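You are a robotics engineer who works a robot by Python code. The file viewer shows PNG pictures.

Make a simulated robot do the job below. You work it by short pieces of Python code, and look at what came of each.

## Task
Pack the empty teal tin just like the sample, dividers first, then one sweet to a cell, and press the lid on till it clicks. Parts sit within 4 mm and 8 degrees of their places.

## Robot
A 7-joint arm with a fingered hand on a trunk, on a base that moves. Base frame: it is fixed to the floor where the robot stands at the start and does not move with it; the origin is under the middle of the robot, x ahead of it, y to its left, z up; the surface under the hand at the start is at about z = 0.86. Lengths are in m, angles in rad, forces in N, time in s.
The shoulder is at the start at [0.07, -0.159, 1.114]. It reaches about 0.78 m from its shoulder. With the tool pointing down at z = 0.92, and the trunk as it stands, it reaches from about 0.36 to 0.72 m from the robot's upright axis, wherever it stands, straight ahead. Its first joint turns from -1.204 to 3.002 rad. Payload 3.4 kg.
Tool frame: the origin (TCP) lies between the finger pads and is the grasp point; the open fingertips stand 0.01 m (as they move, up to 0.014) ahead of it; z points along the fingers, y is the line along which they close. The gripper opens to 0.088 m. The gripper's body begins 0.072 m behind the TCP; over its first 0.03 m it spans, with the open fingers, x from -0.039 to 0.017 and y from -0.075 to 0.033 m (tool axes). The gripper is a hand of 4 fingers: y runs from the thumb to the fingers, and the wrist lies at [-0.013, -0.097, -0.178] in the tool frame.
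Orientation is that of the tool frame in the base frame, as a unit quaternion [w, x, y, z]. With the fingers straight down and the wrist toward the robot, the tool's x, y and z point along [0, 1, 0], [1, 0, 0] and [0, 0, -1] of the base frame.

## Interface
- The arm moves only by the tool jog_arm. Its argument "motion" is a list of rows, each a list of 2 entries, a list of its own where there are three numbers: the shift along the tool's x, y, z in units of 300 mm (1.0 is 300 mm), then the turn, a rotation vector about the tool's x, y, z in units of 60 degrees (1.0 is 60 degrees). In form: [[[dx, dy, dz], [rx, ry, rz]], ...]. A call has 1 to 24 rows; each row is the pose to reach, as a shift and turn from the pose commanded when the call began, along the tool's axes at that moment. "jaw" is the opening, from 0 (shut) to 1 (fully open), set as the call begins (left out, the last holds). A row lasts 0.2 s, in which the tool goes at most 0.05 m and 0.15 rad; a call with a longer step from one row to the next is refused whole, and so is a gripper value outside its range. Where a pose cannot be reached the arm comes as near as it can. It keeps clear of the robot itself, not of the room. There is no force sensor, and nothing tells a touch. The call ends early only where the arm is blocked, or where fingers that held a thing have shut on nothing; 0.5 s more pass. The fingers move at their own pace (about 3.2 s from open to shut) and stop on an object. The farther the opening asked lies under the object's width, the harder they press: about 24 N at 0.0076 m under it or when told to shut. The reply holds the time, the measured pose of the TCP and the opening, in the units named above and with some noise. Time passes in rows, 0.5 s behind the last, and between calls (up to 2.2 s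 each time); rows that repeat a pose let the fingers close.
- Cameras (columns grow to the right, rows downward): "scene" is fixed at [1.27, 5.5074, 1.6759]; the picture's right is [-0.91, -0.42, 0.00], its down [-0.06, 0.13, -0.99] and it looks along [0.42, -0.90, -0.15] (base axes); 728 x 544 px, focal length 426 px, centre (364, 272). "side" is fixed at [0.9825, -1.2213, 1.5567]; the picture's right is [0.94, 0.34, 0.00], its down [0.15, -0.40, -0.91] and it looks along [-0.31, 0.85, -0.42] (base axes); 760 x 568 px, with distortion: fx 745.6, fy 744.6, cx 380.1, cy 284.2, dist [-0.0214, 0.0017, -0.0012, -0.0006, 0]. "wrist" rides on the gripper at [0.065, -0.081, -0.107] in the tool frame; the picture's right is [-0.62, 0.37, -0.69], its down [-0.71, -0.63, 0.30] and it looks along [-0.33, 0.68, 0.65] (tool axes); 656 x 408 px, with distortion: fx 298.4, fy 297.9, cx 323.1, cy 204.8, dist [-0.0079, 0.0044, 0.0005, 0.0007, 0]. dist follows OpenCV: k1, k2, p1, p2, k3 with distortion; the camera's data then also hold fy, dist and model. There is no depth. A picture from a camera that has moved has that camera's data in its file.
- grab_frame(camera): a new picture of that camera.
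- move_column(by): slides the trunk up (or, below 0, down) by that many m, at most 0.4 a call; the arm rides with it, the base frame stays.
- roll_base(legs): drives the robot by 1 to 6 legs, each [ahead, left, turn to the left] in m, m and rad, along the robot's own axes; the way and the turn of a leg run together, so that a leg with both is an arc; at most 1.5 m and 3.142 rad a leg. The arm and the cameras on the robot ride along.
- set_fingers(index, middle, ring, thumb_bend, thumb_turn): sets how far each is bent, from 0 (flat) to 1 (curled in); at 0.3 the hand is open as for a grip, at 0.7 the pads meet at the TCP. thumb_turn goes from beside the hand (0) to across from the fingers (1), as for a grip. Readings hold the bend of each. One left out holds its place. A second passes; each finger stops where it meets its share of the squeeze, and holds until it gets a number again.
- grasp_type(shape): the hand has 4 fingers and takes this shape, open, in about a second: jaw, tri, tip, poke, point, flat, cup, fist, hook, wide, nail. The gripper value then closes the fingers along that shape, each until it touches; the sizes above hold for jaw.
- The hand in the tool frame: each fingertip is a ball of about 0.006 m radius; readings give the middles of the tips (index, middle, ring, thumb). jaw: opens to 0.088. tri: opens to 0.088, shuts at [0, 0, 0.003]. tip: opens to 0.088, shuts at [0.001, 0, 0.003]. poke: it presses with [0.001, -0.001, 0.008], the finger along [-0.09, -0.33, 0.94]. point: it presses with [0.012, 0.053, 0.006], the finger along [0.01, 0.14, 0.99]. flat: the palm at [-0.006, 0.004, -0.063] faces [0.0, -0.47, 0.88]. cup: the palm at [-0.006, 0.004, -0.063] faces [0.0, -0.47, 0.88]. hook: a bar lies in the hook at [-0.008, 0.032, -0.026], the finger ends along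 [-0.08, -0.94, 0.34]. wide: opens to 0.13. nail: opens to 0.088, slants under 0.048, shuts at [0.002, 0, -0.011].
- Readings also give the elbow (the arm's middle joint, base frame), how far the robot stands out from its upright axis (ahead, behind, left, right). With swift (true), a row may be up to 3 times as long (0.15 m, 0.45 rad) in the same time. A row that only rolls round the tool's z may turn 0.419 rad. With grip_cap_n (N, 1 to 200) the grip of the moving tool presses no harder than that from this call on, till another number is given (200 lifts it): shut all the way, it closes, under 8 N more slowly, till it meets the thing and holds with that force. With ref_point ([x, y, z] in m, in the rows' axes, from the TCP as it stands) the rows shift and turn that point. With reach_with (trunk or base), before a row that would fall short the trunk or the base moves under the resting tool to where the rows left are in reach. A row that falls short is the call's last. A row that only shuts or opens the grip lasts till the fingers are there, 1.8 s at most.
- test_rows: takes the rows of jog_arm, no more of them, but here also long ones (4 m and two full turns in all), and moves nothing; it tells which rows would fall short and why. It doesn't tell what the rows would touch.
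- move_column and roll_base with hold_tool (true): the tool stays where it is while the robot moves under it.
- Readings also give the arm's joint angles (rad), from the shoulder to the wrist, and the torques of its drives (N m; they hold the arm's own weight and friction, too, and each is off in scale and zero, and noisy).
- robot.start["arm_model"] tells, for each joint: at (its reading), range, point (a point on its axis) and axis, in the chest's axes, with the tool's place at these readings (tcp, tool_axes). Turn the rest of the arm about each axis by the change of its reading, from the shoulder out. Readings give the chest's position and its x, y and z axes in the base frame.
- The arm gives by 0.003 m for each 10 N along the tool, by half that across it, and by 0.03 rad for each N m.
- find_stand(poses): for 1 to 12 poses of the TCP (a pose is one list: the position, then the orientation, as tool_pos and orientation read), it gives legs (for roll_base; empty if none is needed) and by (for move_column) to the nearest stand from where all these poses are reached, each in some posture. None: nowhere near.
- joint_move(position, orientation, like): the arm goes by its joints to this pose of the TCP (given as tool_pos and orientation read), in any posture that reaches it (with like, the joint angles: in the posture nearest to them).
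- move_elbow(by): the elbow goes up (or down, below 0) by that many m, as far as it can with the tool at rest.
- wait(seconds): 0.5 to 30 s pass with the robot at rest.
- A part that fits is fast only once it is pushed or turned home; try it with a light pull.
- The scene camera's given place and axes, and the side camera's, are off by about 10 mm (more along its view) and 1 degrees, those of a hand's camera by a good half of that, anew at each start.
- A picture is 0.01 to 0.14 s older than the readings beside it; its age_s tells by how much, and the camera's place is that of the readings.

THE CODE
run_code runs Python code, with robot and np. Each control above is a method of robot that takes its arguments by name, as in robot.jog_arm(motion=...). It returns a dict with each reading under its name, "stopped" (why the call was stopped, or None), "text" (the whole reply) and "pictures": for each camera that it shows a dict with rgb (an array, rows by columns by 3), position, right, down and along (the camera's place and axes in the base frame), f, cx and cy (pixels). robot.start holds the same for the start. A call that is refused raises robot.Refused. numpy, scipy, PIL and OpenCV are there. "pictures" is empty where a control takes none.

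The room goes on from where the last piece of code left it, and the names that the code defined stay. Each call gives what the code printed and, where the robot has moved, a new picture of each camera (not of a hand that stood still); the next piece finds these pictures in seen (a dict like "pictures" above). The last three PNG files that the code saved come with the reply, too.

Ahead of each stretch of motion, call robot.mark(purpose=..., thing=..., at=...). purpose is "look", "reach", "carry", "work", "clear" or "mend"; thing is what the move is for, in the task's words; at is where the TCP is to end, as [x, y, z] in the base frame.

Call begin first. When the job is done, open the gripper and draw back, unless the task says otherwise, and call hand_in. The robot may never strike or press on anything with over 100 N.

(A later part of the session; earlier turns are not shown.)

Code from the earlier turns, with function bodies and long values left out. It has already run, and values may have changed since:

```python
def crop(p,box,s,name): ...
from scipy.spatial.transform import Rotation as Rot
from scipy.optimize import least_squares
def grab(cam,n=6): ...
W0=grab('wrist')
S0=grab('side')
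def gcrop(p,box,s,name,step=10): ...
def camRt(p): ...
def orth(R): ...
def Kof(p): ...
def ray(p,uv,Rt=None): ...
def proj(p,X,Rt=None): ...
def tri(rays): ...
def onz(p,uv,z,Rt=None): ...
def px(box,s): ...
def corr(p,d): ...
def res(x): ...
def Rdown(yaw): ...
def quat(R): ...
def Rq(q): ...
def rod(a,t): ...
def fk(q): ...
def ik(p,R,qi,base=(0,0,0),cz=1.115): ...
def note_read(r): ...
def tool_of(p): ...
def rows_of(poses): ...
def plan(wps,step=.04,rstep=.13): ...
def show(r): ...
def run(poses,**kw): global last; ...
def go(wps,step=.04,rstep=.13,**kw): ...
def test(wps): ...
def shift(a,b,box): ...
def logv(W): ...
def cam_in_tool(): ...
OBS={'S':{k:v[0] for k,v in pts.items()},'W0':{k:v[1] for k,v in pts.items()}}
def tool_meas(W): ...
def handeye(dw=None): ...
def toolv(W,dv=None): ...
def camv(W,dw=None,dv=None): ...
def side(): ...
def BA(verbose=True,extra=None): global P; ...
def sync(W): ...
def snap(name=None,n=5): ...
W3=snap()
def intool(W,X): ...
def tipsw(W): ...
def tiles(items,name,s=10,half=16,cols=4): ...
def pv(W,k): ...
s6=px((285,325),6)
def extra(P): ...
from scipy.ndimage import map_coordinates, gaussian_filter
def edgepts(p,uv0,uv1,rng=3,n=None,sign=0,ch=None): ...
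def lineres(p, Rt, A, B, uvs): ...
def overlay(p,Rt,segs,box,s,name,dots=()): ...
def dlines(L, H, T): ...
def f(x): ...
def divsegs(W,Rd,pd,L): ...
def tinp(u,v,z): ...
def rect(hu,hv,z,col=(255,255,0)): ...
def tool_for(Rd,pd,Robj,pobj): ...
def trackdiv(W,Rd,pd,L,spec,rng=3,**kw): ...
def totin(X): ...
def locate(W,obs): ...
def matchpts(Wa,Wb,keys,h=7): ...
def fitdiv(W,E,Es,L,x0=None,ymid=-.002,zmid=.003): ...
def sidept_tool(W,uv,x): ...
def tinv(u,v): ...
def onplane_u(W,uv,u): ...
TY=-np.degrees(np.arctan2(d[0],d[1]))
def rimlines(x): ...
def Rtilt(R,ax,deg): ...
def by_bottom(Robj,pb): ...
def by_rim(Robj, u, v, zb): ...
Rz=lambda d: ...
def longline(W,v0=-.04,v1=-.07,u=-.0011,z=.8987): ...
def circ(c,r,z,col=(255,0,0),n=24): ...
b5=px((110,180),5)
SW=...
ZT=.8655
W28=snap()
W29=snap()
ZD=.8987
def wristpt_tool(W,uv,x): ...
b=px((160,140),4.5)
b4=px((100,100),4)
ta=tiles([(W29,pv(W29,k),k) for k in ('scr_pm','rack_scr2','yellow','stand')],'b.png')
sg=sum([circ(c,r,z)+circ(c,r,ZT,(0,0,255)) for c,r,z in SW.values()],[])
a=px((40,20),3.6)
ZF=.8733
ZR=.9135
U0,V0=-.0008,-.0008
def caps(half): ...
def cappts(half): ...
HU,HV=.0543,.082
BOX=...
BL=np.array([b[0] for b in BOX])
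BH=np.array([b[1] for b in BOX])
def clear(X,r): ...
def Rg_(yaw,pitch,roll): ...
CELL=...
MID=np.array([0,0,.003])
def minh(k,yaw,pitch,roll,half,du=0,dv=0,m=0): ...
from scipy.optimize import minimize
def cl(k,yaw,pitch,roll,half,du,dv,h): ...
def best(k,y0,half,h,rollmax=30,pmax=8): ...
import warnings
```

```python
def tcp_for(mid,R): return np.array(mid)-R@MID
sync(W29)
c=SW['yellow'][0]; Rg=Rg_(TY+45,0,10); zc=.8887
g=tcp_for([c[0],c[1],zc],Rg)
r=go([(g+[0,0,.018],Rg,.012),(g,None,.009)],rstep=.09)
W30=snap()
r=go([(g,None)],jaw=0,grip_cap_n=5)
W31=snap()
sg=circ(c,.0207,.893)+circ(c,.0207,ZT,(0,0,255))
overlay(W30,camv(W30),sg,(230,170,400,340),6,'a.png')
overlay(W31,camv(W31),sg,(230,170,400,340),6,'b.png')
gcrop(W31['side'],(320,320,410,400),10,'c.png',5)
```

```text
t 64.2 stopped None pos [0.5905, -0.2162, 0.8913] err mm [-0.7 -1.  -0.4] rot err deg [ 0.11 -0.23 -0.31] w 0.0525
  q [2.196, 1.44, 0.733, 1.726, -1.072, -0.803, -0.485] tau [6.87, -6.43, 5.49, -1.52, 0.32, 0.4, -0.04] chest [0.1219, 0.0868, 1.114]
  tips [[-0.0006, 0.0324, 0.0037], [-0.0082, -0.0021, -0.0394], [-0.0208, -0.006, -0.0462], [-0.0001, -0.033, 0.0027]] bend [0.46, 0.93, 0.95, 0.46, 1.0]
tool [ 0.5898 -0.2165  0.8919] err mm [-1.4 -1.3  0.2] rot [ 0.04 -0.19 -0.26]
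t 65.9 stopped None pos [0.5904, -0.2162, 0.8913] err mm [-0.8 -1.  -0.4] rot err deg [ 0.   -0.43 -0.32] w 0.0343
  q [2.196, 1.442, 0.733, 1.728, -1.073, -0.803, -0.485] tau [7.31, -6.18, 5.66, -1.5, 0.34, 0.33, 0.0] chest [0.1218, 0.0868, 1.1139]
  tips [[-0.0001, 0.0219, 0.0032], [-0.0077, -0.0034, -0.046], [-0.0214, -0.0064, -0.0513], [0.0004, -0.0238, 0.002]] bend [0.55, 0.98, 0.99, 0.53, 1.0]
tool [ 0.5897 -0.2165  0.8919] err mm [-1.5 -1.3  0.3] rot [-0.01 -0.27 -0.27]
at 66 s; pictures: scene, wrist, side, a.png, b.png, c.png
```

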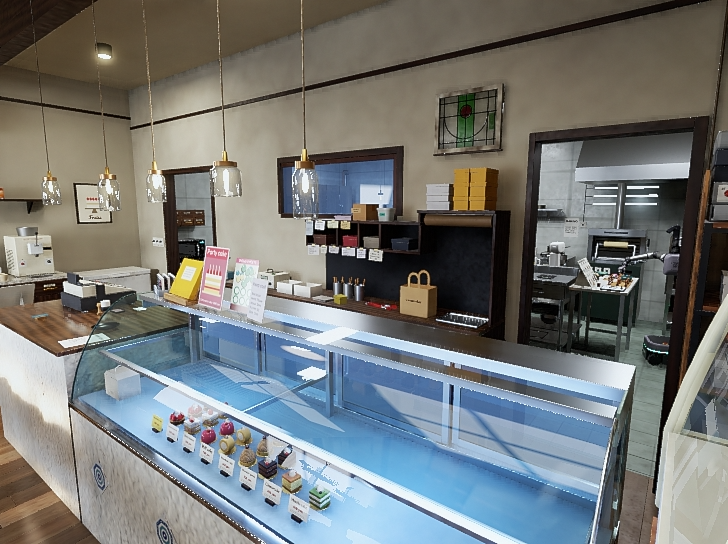

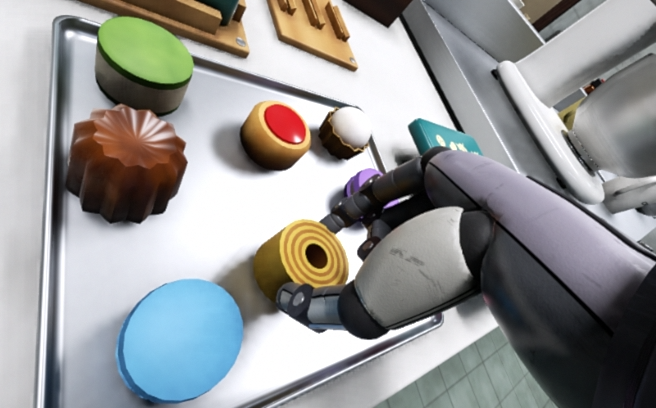

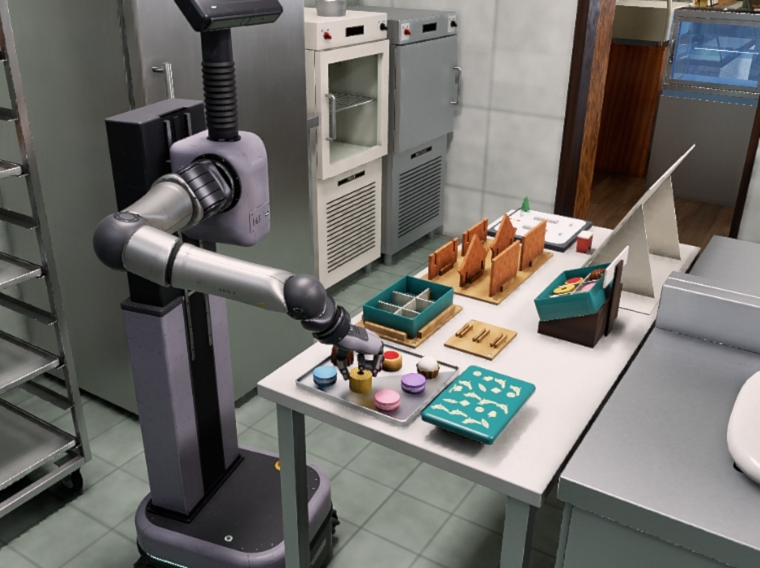

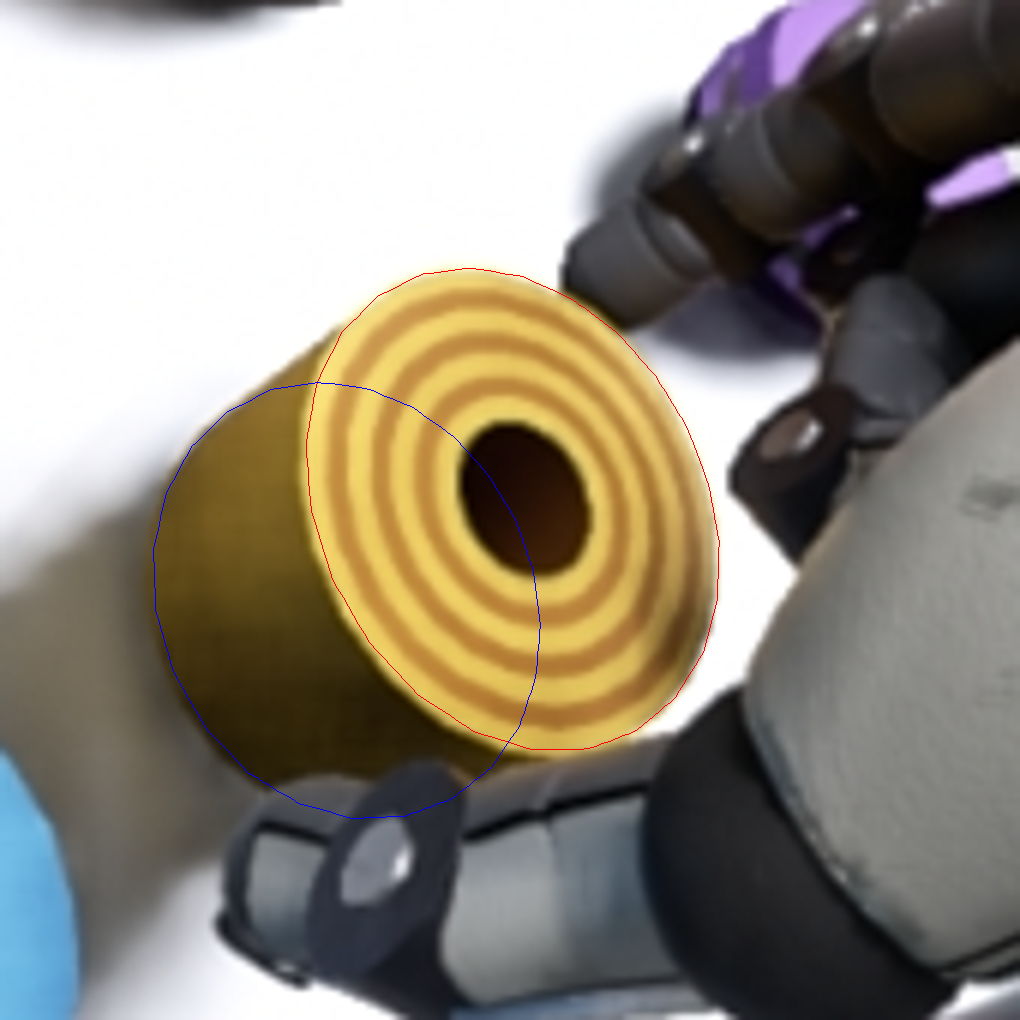

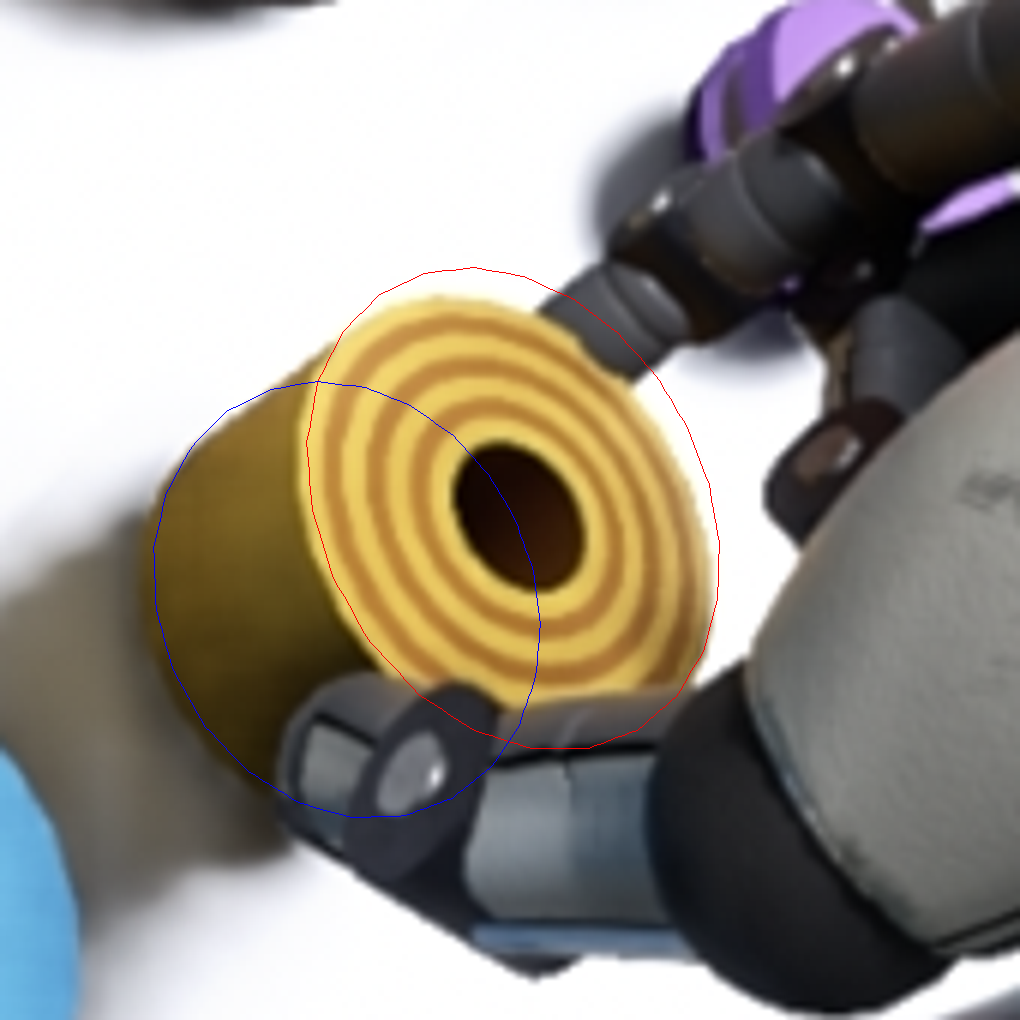

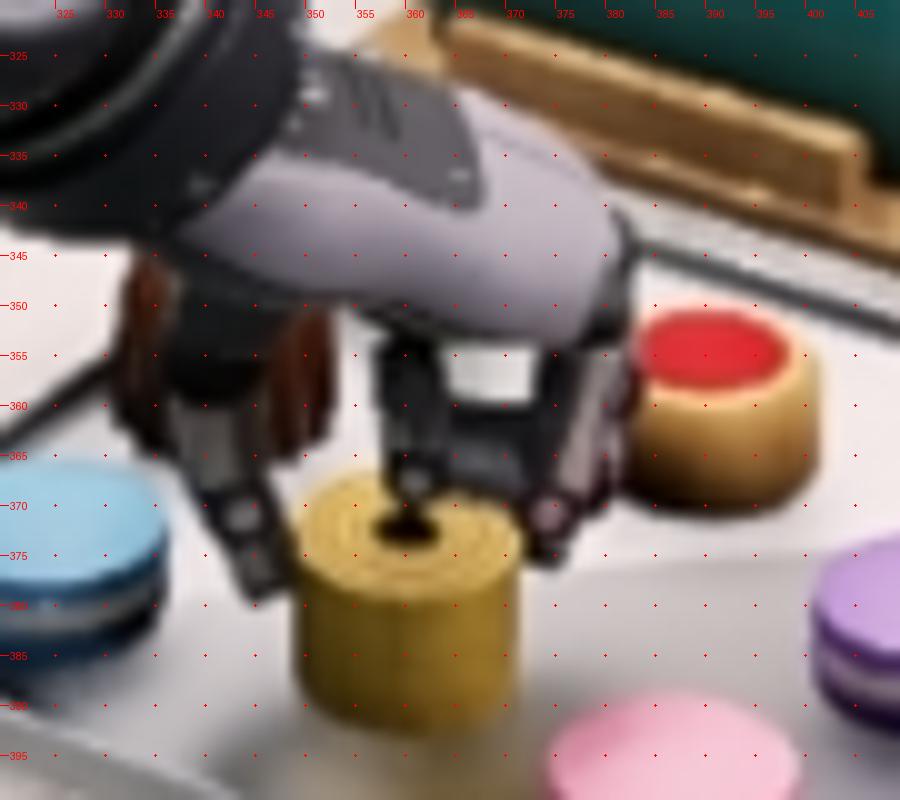

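```python
def ringpts(Rs_,ps_,r,h,angs):
    t=np.radians(angs); return (np.c_[r*np.cos(t),r*np.sin(t),np.full(len(t),h)])@Rs_.T+ps_
def edge1(p,c,nn,rng):
    im=p['rgb'].astype(float); ts=np.arange(-rng-1,rng+1.01,.25); d=np.array([nn[1],-nn[0]]); pr=0
    for o in (-1,0,1):
        q=c+o*d+ts[:,None]*nn; pr=pr+np.array([map_coordinates(im[...,k],[q[:,1],q[:,0]],order=1,mode='nearest') for k in range(3)])
    gg=np.linalg.norm(np.gradient(gaussian_filter(pr,(0,2)),axis=1),axis=0)[4:-4]; i=np.argmax(gg)
    if 0<i<len(gg)-1 and gg[i]>4: return c+ts[4+i]*nn
def fitsweet(W,Rs_,ps_,rings,rngs=(4,2,1.5),ymid=None,sr=.15,name=None,box=(220,170,400,350)):
    # sweet frame in the tool frame: origin top centre, z down; rings: (r,depth,angles)
    x0=np.r_[ps_,0,0]; x=x0.copy(); pose=lambda x:(Rs_@Rot.from_rotvec([x[3],x[4],0]).as_matrix(),x[:3])
    for rg in rngs:
        R,p=pose(x); E=[]
        for r_,h,an in rings:
            an=np.array(an,float); u=proj(W,ringpts(R,p,r_,h,an),handeye()); u2=proj(W,ringpts(R,p,r_,h,an+1),handeye())
            for a_,c_,d_ in zip(an,u,u2-u):
                nn=np.array([-d_[1],d_[0]])/np.linalg.norm(d_); e=edge1(W,c_,nn,rg)
                if e is not None: E.append((r_,h,a_,e,nn))
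        Lc=np.array([[e[0]*np.cos(np.radians(e[2])),e[0]*np.sin(np.radians(e[2])),e[1]] for e in E]);EU=np.array([e[3] for e in E]);EN=np.array([e[4] for e in E])
        def f(x):
            R,p=pose(x); r=[((proj(W,Lc@R.T+p,handeye())-EU)*EN).sum(1)/1.,(x-x0)/np.array([.002,.002,.0015,sr,sr])]
            if ymid is not None: r.append([(p[1]+R[1,2]*(.003-p[2])-ymid)/.0008])
            return np.concatenate(r)
        s=least_squares(f,x,x_scale=.001,loss='cauchy',f_scale=1); x=s.x
    R,p=pose(x); Rt_,pt=toolv(W); ax=-(Rt_@R)[:,2]
    print('sweet top in tool mm',np.round(p*1000,1),'axis in tool',np.round(R[:,2],3),'tilt deg (base x,y)',np.round(np.degrees(ax[:2]),1),'top base',Rt_@p+pt,'tin mm',np.round(totin(Rt_@p+pt)*1000,1),'med res',np.round(np.median(np.abs(s.fun[:len(E)])),2))
    if name:
        sg=[]
        for r_,h,an in rings:
            X=ringpts(R,p,r_,h,np.arange(0,361,12.)); sg+=[(X[i],X[i+1]) for i in range(len(X)-1)]
        overlay(W,handeye(),sg,box,6,name,EU)
    return R,p
def upright(W,top):
    Rt_,pt=toolv(W); z=Rt_.T@[0,0,-1.]; x=np.cross([0,1,0],z); x/=np.linalg.norm(x); return np.c_[x,np.cross(z,x),z],Rt_.T@(np.array(top)-pt)
def ym(W): t=np.array(W['read']['fingertips']); return (t[0,1]+t[3,1])/2+.0003
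RY=[(.0208,0,np.arange(-60,215,10)),(.0208,.0275,np.arange(-95,35,10)),(.0065,0,np.arange(0,360,30))]
Rs_,ps_=upright(W30,[c[0],c[1],.893]); print(ps_)
Rs_,ps_=fitsweet(W30,Rs_,ps_,RY)
Rs_,ps_=fitsweet(W31,Rs_,ps_,RY,rngs=(6,3,1.5),ymid=ym(W31))
cell=lambda k,z,du=0,dv=0:tinp(CELL[k][0]+U0+du,CELL[k][1]+V0+dv,z)
robot.mark(purpose='carry',thing='yellow ring cake',at=cell('yellow',.902).tolist())
r=go([(g+[0,0,.016],None,.008),(g+[0,0,.036],None,.02)])
W32=snap(); Rs_,ps_=fitsweet(W32,Rs_,ps_,RY,rngs=(5,3,1.5),ymid=ym(W32),name='a.png')
```

```text
[ 0.001   0.0019 -0.0009]
sweet top in tool mm [ 1.1  1.5 -0.9] axis in tool [-0.168 -0.002  0.986] tilt deg (base x,y) [ 0.1 -0.3] top base [ 0.5905 -0.2149  0.893 ] tin mm [  62.2 -265.9  893. ] med res 0.23
sweet top in tool mm [ 0.9 -0.4 -1.1] axis in tool [-0.179 -0.096  0.979] tilt deg (base x,y) [4.2 3.2] top base [ 0.589  -0.2161  0.8932] tin mm [  61.  -267.5  893.2] med res 0.33
t 67.1 stopped None pos [0.5915, -0.2162, 0.9254] err mm [ 0.3 -1.  -2.3] rot err deg [-0.04 -0.27 -0.31] w 0.0327
  q [2.274, 1.459, 0.764, 1.745, -1.105, -0.901, -0.421] tau [7.95, -6.19, 6.12, -1.58, 0.41, 0.27, 0.0] chest [0.1218, 0.0868, 1.1139]
  tips [[0.0007, 0.0207, 0.0029], [-0.0083, -0.0017, -0.0483], [-0.021, -0.004, -0.054], [-0.0013, -0.0236, 0.0019]] bend [0.57, 1.0, 1.0, 0.54, 1.0]
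tool [ 0.5914 -0.2158  0.9256] err mm [ 0.3 -0.6 -2.1] rot [-0.04 -0.24 -0.23]
sweet top in tool mm [ 0.6  0.1 -0.7] axis in tool [-0.208 -0.151  0.966] tilt deg (base x,y) [5.9 6.5] top base [ 0.5912 -0.2153  0.9263] tin mm [  63.1 -266.2  926.3] med res 0.25
at 67 s; pictures: scene, wrist, side, a.png
```

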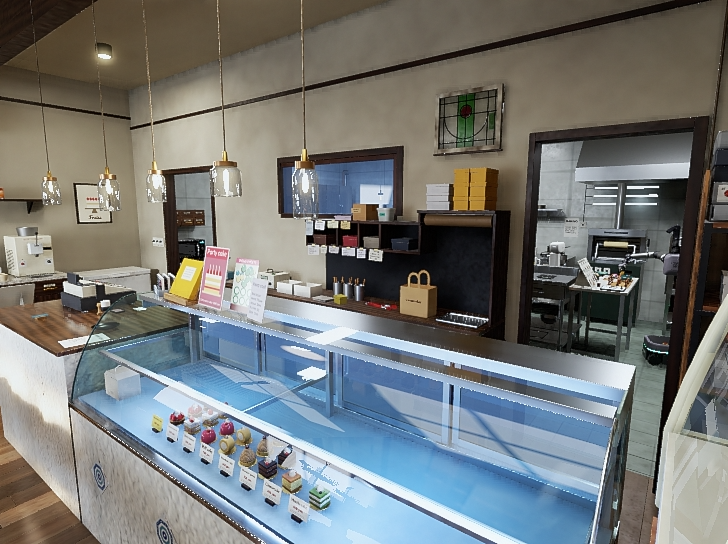

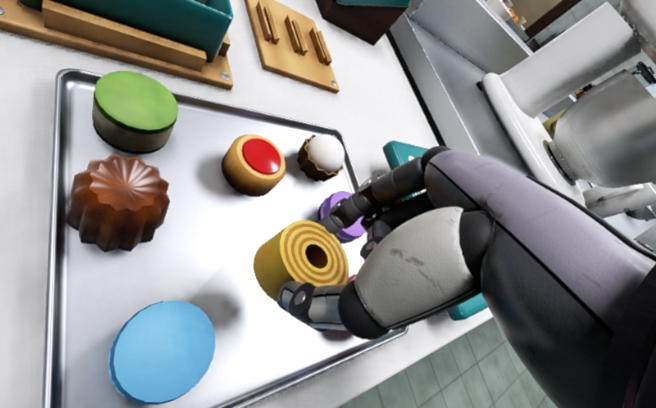

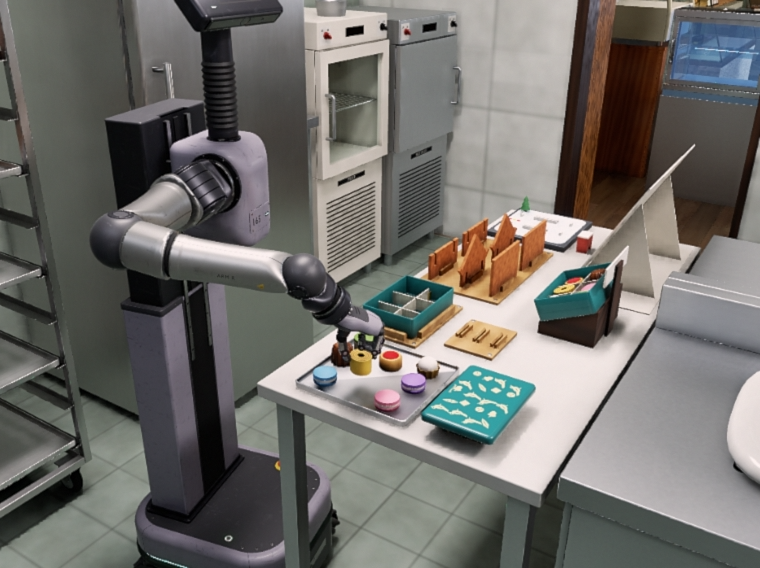

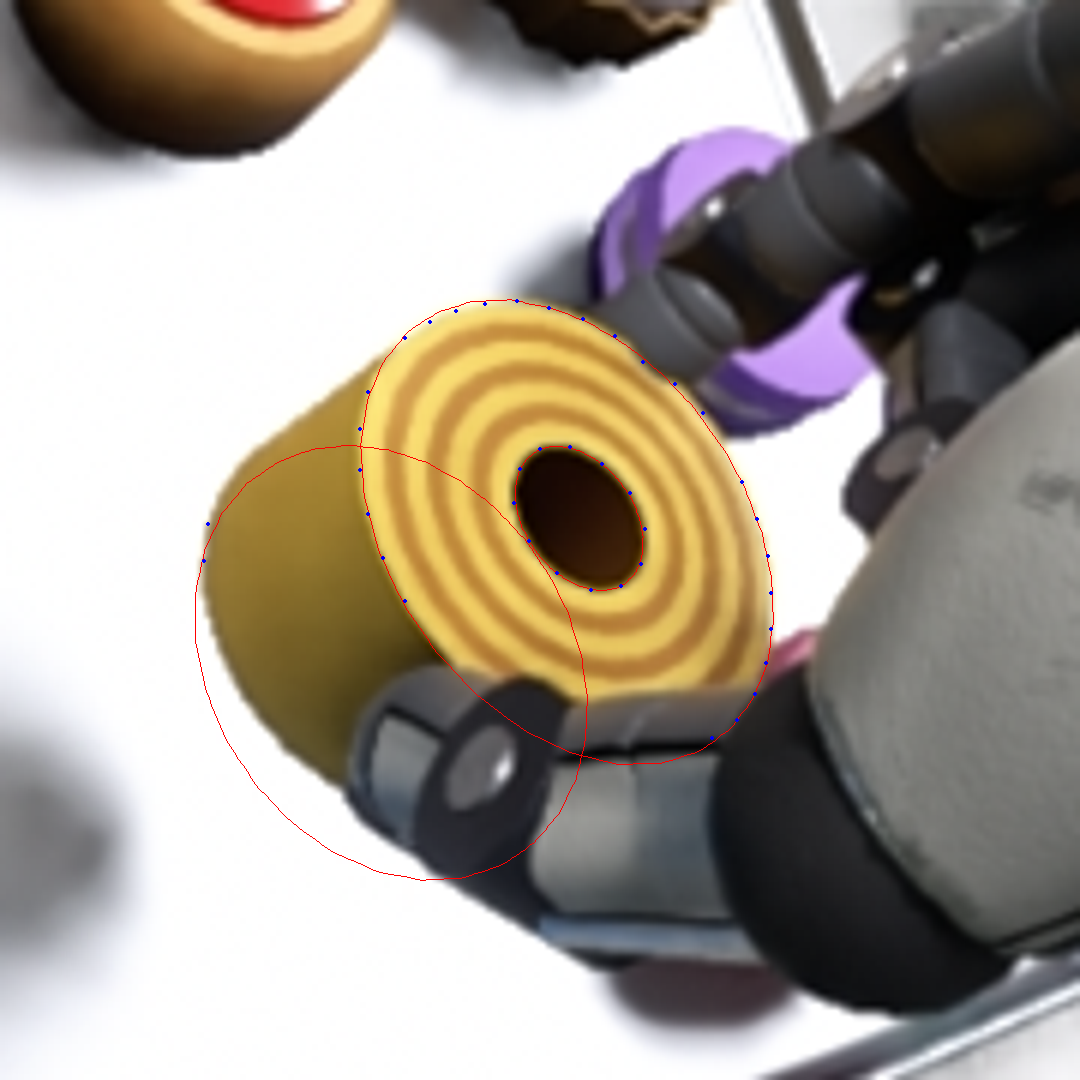

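```python
def fitsweet(W,Rs_,ps_,rings,rngs=(4,2,1.5),ymid=None,sr=.08,name=None,box=(220,170,400,350),sq=1.,ssq=.1):
    x0=np.r_[ps_,0,0,sq,1]; x=x0.copy()
    def pose(x): return Rs_@Rot.from_rotvec([x[3],x[4],0]).as_matrix()@np.diag([x[6],x[5],1]),x[:3]
    for rg in rngs:
        R,p=pose(x); E=[]
        for r_,h,an in rings:
            an=np.array(an,float); u=proj(W,ringpts(R,p,r_,h,an),handeye()); u2=proj(W,ringpts(R,p,r_,h,an+1),handeye())
            for a_,c_,d_ in zip(an,u,u2-u):
                nn=np.array([-d_[1],d_[0]])/np.linalg.norm(d_); e=edge1(W,c_,nn,rg)
                if e is not None: E.append((r_,h,a_,e,nn))
        Lc=np.array([[e[0]*np.cos(np.radians(e[2])),e[0]*np.sin(np.radians(e[2])),e[1]] for e in E]);EU=np.array([e[3] for e in E]);EN=np.array([e[4] for e in E])
        def f(x):
            R,p=pose(x); r=[((proj(W,Lc@R.T+p,handeye())-EU)*EN).sum(1)/1.,(x-x0)/np.array([.002,.002,.0015,sr,sr,ssq,.03])]
            if ymid is not None: r.append([(p[1]+R[1,2]*(.003-p[2])-ymid)/.0008])
            return np.concatenate(r)
        s=least_squares(f,x,x_scale=[.001]*3+[.03]*4,loss='cauchy',f_scale=1); x=s.x
    R,p=pose(x); Rt_,pt=toolv(W); ax=-(Rt_@R)[:,2]; W['sq']=x[5]
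    print('sweet top in tool mm',np.round(p*1000,1),'axis in tool',np.round(R[:,2],3),'scale y,x',np.round(x[5:],3),'tilt deg (base x,y)',np.round(np.degrees(ax[:2]),1),'top base',Rt_@p+pt,'tin mm',np.round(totin(Rt_@p+pt)*1000,1),'med res',np.round(np.median(np.abs(s.fun[:len(E)])),2),len(E))
    if name:
        sg=[]
        for r_,h,an in rings:
            X=ringpts(R,p,r_,h,np.arange(0,361,12.)); sg+=[(X[i],X[i+1]) for i in range(len(X)-1)]
        overlay(W,handeye(),sg,box,6,name,EU)
    return orth(R),p
Rs_,ps_=upright(W30,[.5905,-.2149,.893]); ps_[1]=-.001
Rs_,ps_=fitsweet(W32,Rs_,ps_,RY,ymid=ym(W32),sq=.88,name='b.png')
def place_pose(R,ps_,top): return np.array(top)-R@ps_
p1=place_pose(Rg,ps_,cell('yellow',.9195+.0275))
r=go([([.588,-.19,.958],None),([.565,.03,.962],None),(p1,None,.02)],grip_cap_n=2)
W33=snap(); Rs_,ps_=fitsweet(W33,Rs_,ps_,RY,ymid=ym(W33),sq=.93,name='a.png',box=(180,130,420,380))
ta=tiles([(W33,pv(W33,k),k) for k in ('scr_mp','gb_scr2','gb_scr','scr_pp','rack_scr','stand')],'c.png',cols=3)
```

```text
sweet top in tool mm [ 1.3 -1.  -1.7] axis in tool [-0.173 -0.011  0.985] scale y,x [0.866 1.002] tilt deg (base x,y) [0.3 0.3] top base [ 0.5901 -0.2155  0.9275] tin mm [  62.  -266.6  927.5] med res 0.25 53
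t 69.5 stopped None pos [0.5591, 0.0624, 0.944] err mm [-1.9 -1.  -1.1] rot err deg [-0.09 -0.11 -0.45] w 0.0328
  q [2.203, 0.84, 0.881, 2.196, -1.754, -0.599, 0.937] tau [9.2, -2.87, 4.99, -2.3, -0.15, 0.45, 0.04] chest [0.1211, 0.0874, 1.1138]
  tips [[-0.0001, 0.0216, 0.0031], [-0.0082, -0.003, -0.0443], [-0.0207, -0.0046, -0.0501], [0.0002, -0.0244, 0.0019]] bend [0.55, 0.96, 0.98, 0.52, 1.0]
tool [0.5586 0.0626 0.9437] err mm [-2.4 -0.7 -1.3] rot [-0.07 -0.12 -0.33]
sweet top in tool mm [ 1.2 -1.1 -1.8] axis in tool [-0.168 -0.034  0.985] scale y,x [0.917 1.01 ] tilt deg (base x,y) [1.7 0.8] top base [0.5572 0.0628 0.9457] tin mm [-30.7  -2.1 945.7] med res 0.17 53
at 69 s; pictures: scene, wrist, side, b.png, a.png, c.png
```

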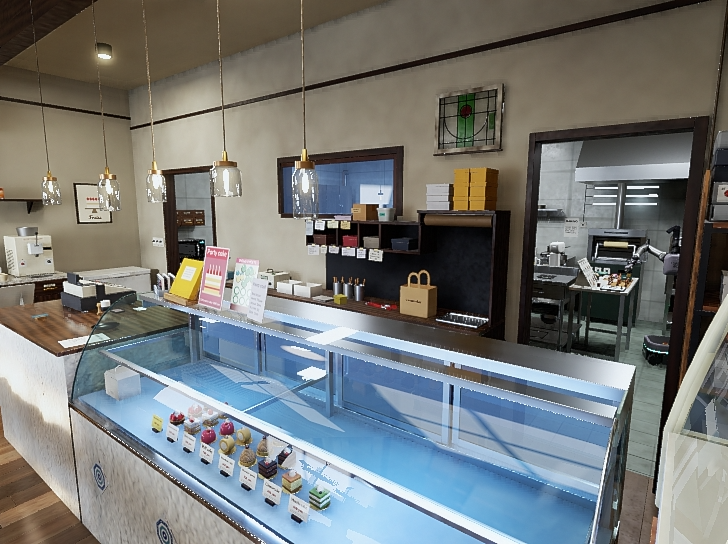

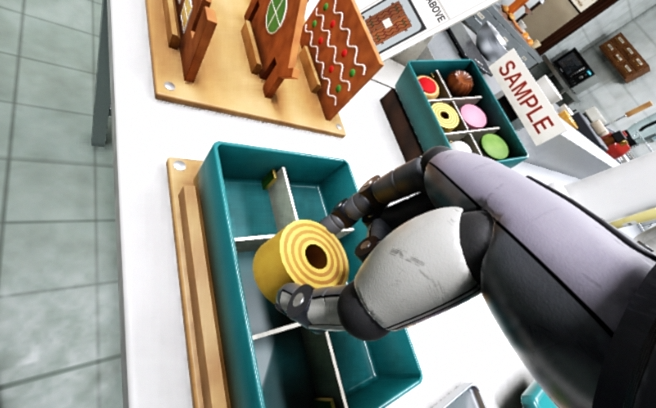

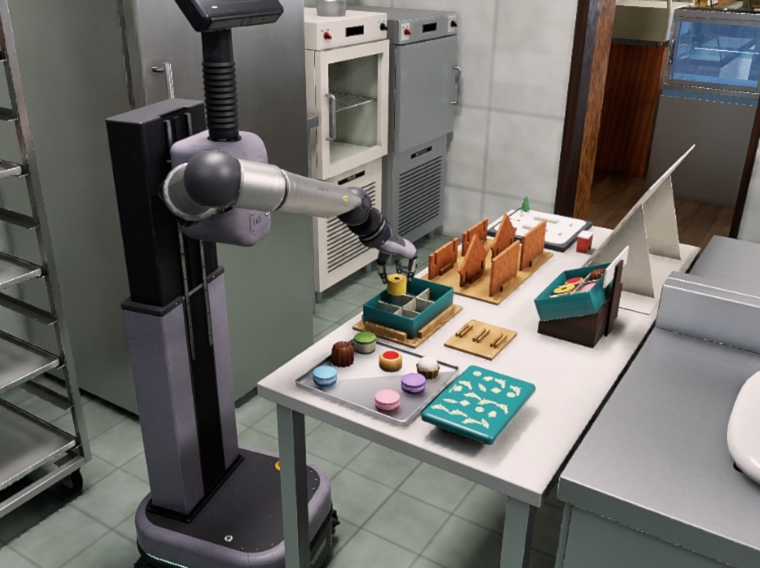

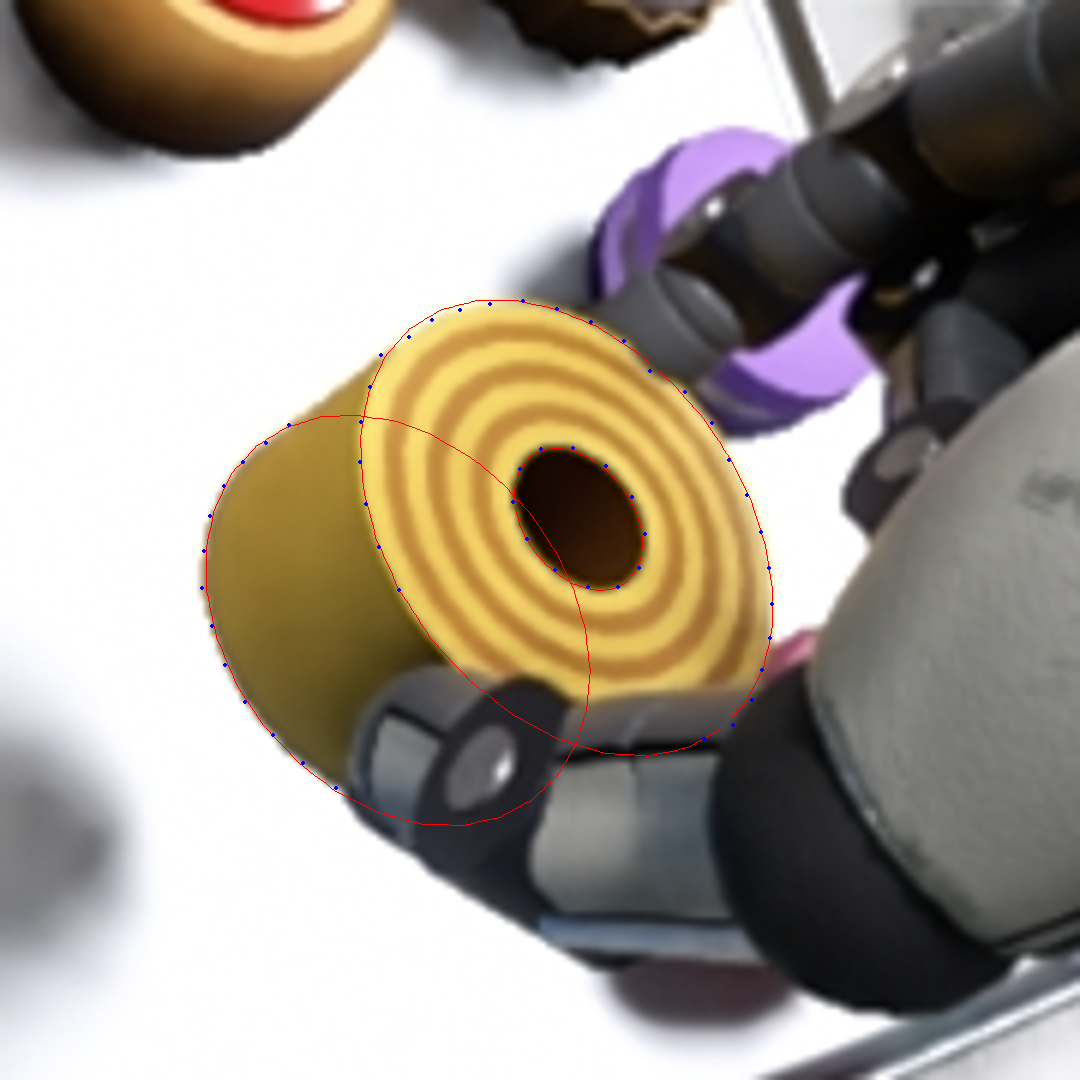

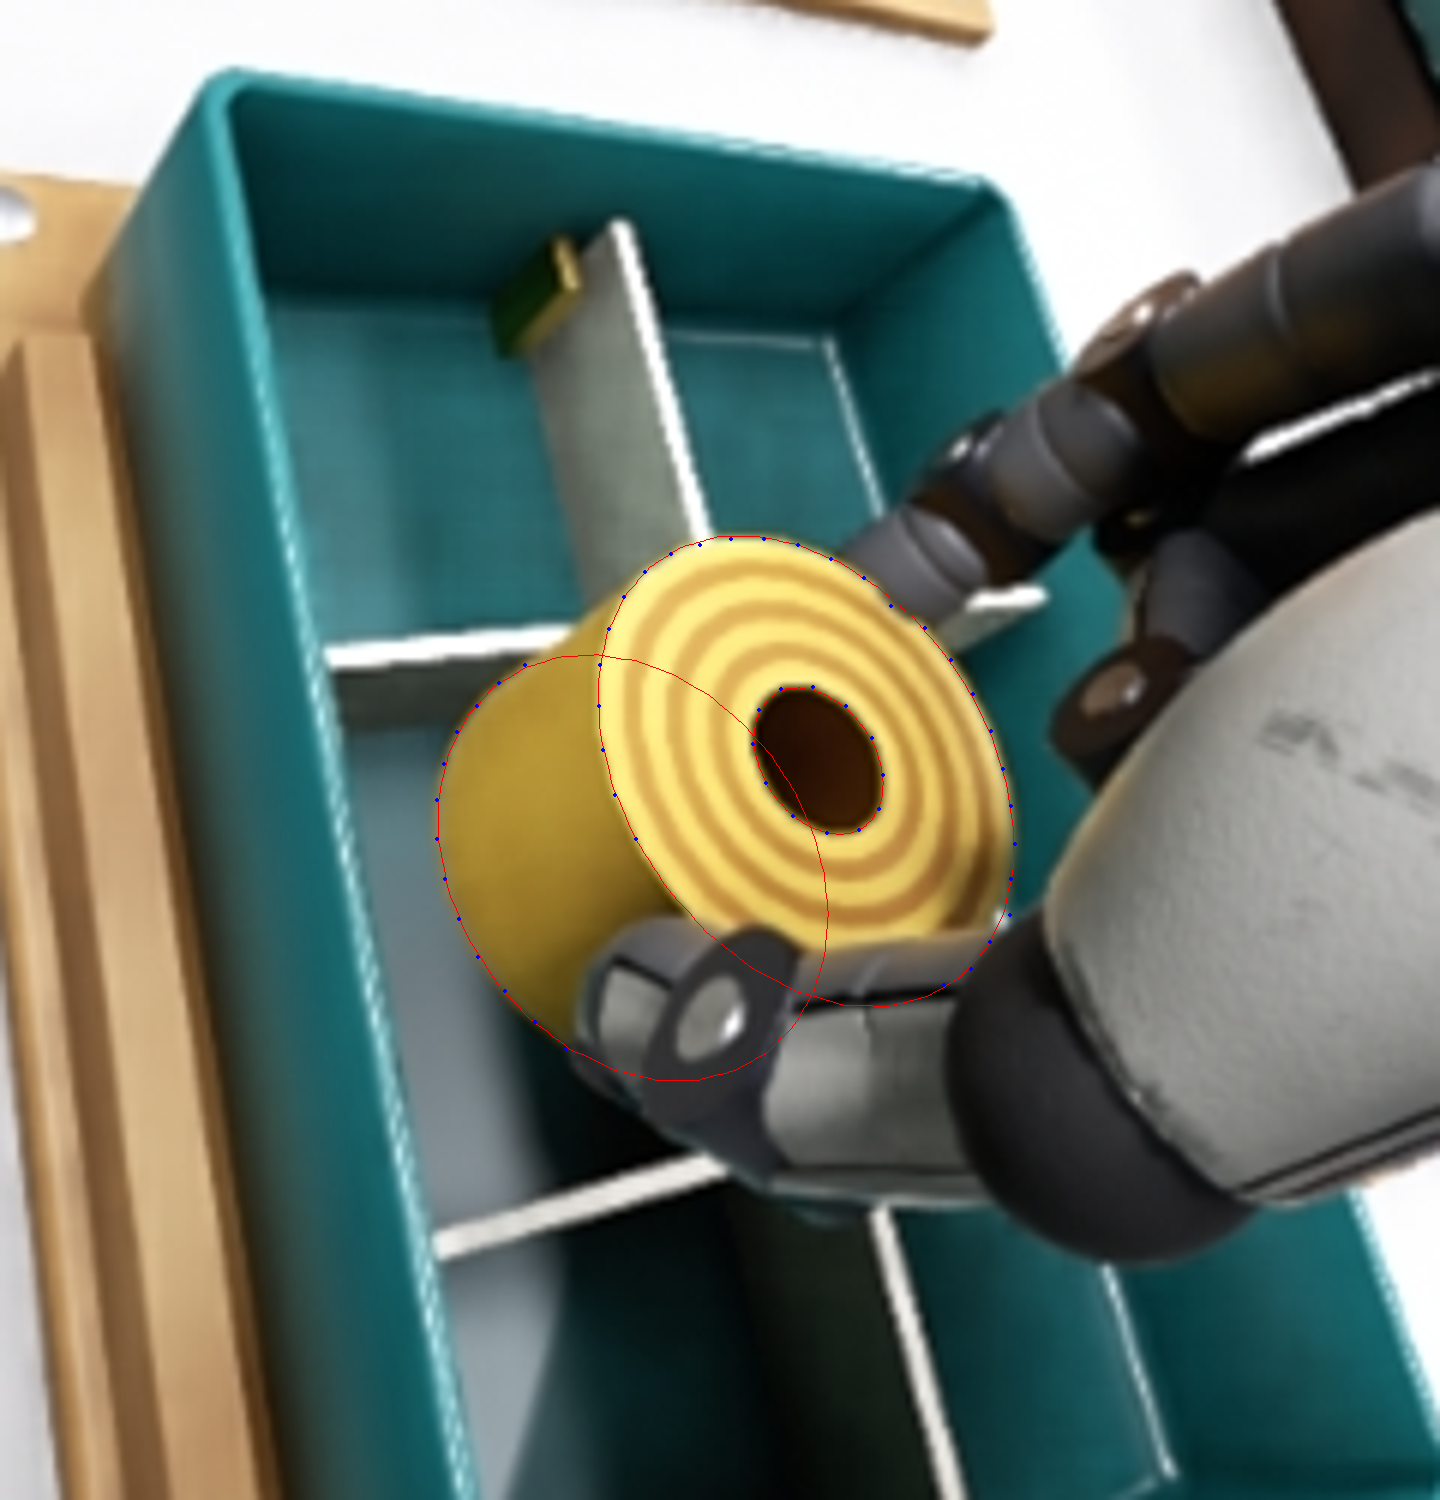

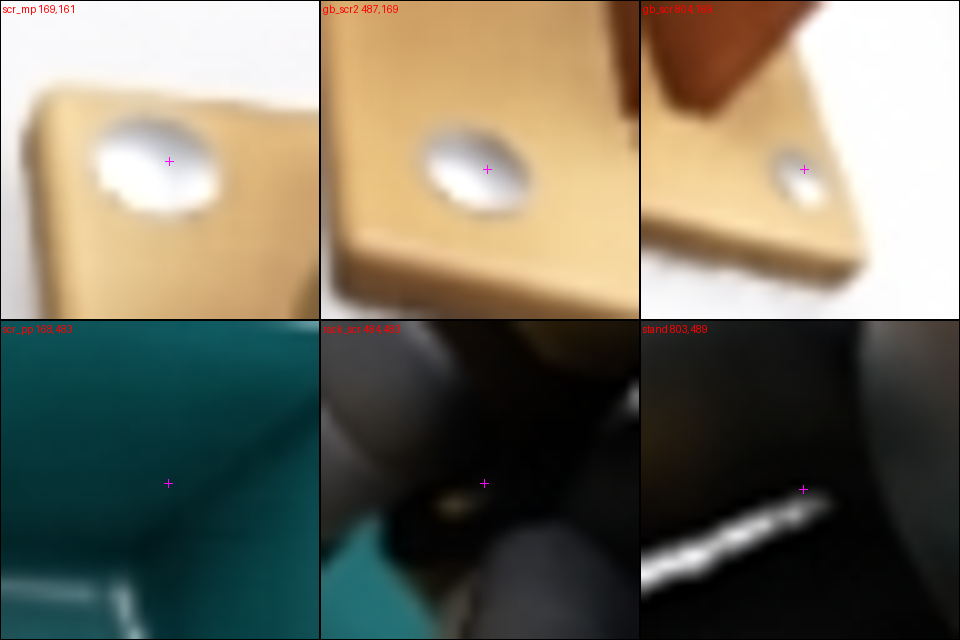

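```python
V0=-.0006
locate(W33,{'scr_mp':ta(157,166),'gb_scr2':ta(476,171),'gb_scr':ta(798,179)})
sync(W33)
Rp=Rg_(TY+45,-1,10)
print(np.degrees(-(Rp@Rs_)[:2,2]))
pa=place_pose(Rp,ps_,cell('yellow',.908+.0275)); pb=place_pose(Rp,ps_,cell('yellow',ZF+.0275+.001))
r=go([(pa,Rp,.01),(pb+[0,0,.01],None,.009),(pb,None,.005)])
W34=snap(); Rs_,ps_=fitsweet(W34,Rs_,ps_,[RY[0],RY[2]],ymid=ym(W34),sq=.92,ssq=.02,name='a.png',box=(200,150,420,370))
gcrop(W34['side'],(360,260,460,335),12,'b.png')
```

```text
dv [ 0.2 -1.5  0.6  0.7  0.1  0.3] res px 0.5 tool [0.5594 0.0628 0.944 ]
[0.9417 0.2481]
t 71.3 stopped None pos [0.5608, 0.0637, 0.9004] err mm [-0.3 -0.   0.5] rot err deg [-0.21  0.2   0.32] w 0.0322
  q [2.082, 0.819, 0.846, 2.176, -1.979, -0.534, 1.061] tau [9.36, -1.54, 4.72, -1.57, -0.13, 0.39, 0.06] chest [0.1212, 0.0873, 1.1138]
  tips [[-0.0001, 0.0216, 0.0031], [-0.0082, -0.003, -0.0443], [-0.0207, -0.0046, -0.0501], [-0.0008, -0.024, 0.0019]] bend [0.55, 0.96, 0.98, 0.54, 1.0]
tool [0.5606 0.0641 0.8998] err mm [-0.5  0.4 -0.1] rot [-0.22  0.2   0.3 ]
sweet top in tool mm [ 0.8 -0.9 -1.6] axis in tool [-0.187 -0.016  0.982] scale y,x [0.918 0.999] tilt deg (base x,y) [-0.3  0.9] top base [0.5596 0.064  0.9015] tin mm [-28.7  -0.5 901.5] med res 0.05 40
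at 71 s; pictures: scene, wrist, side, a.png, b.png
```

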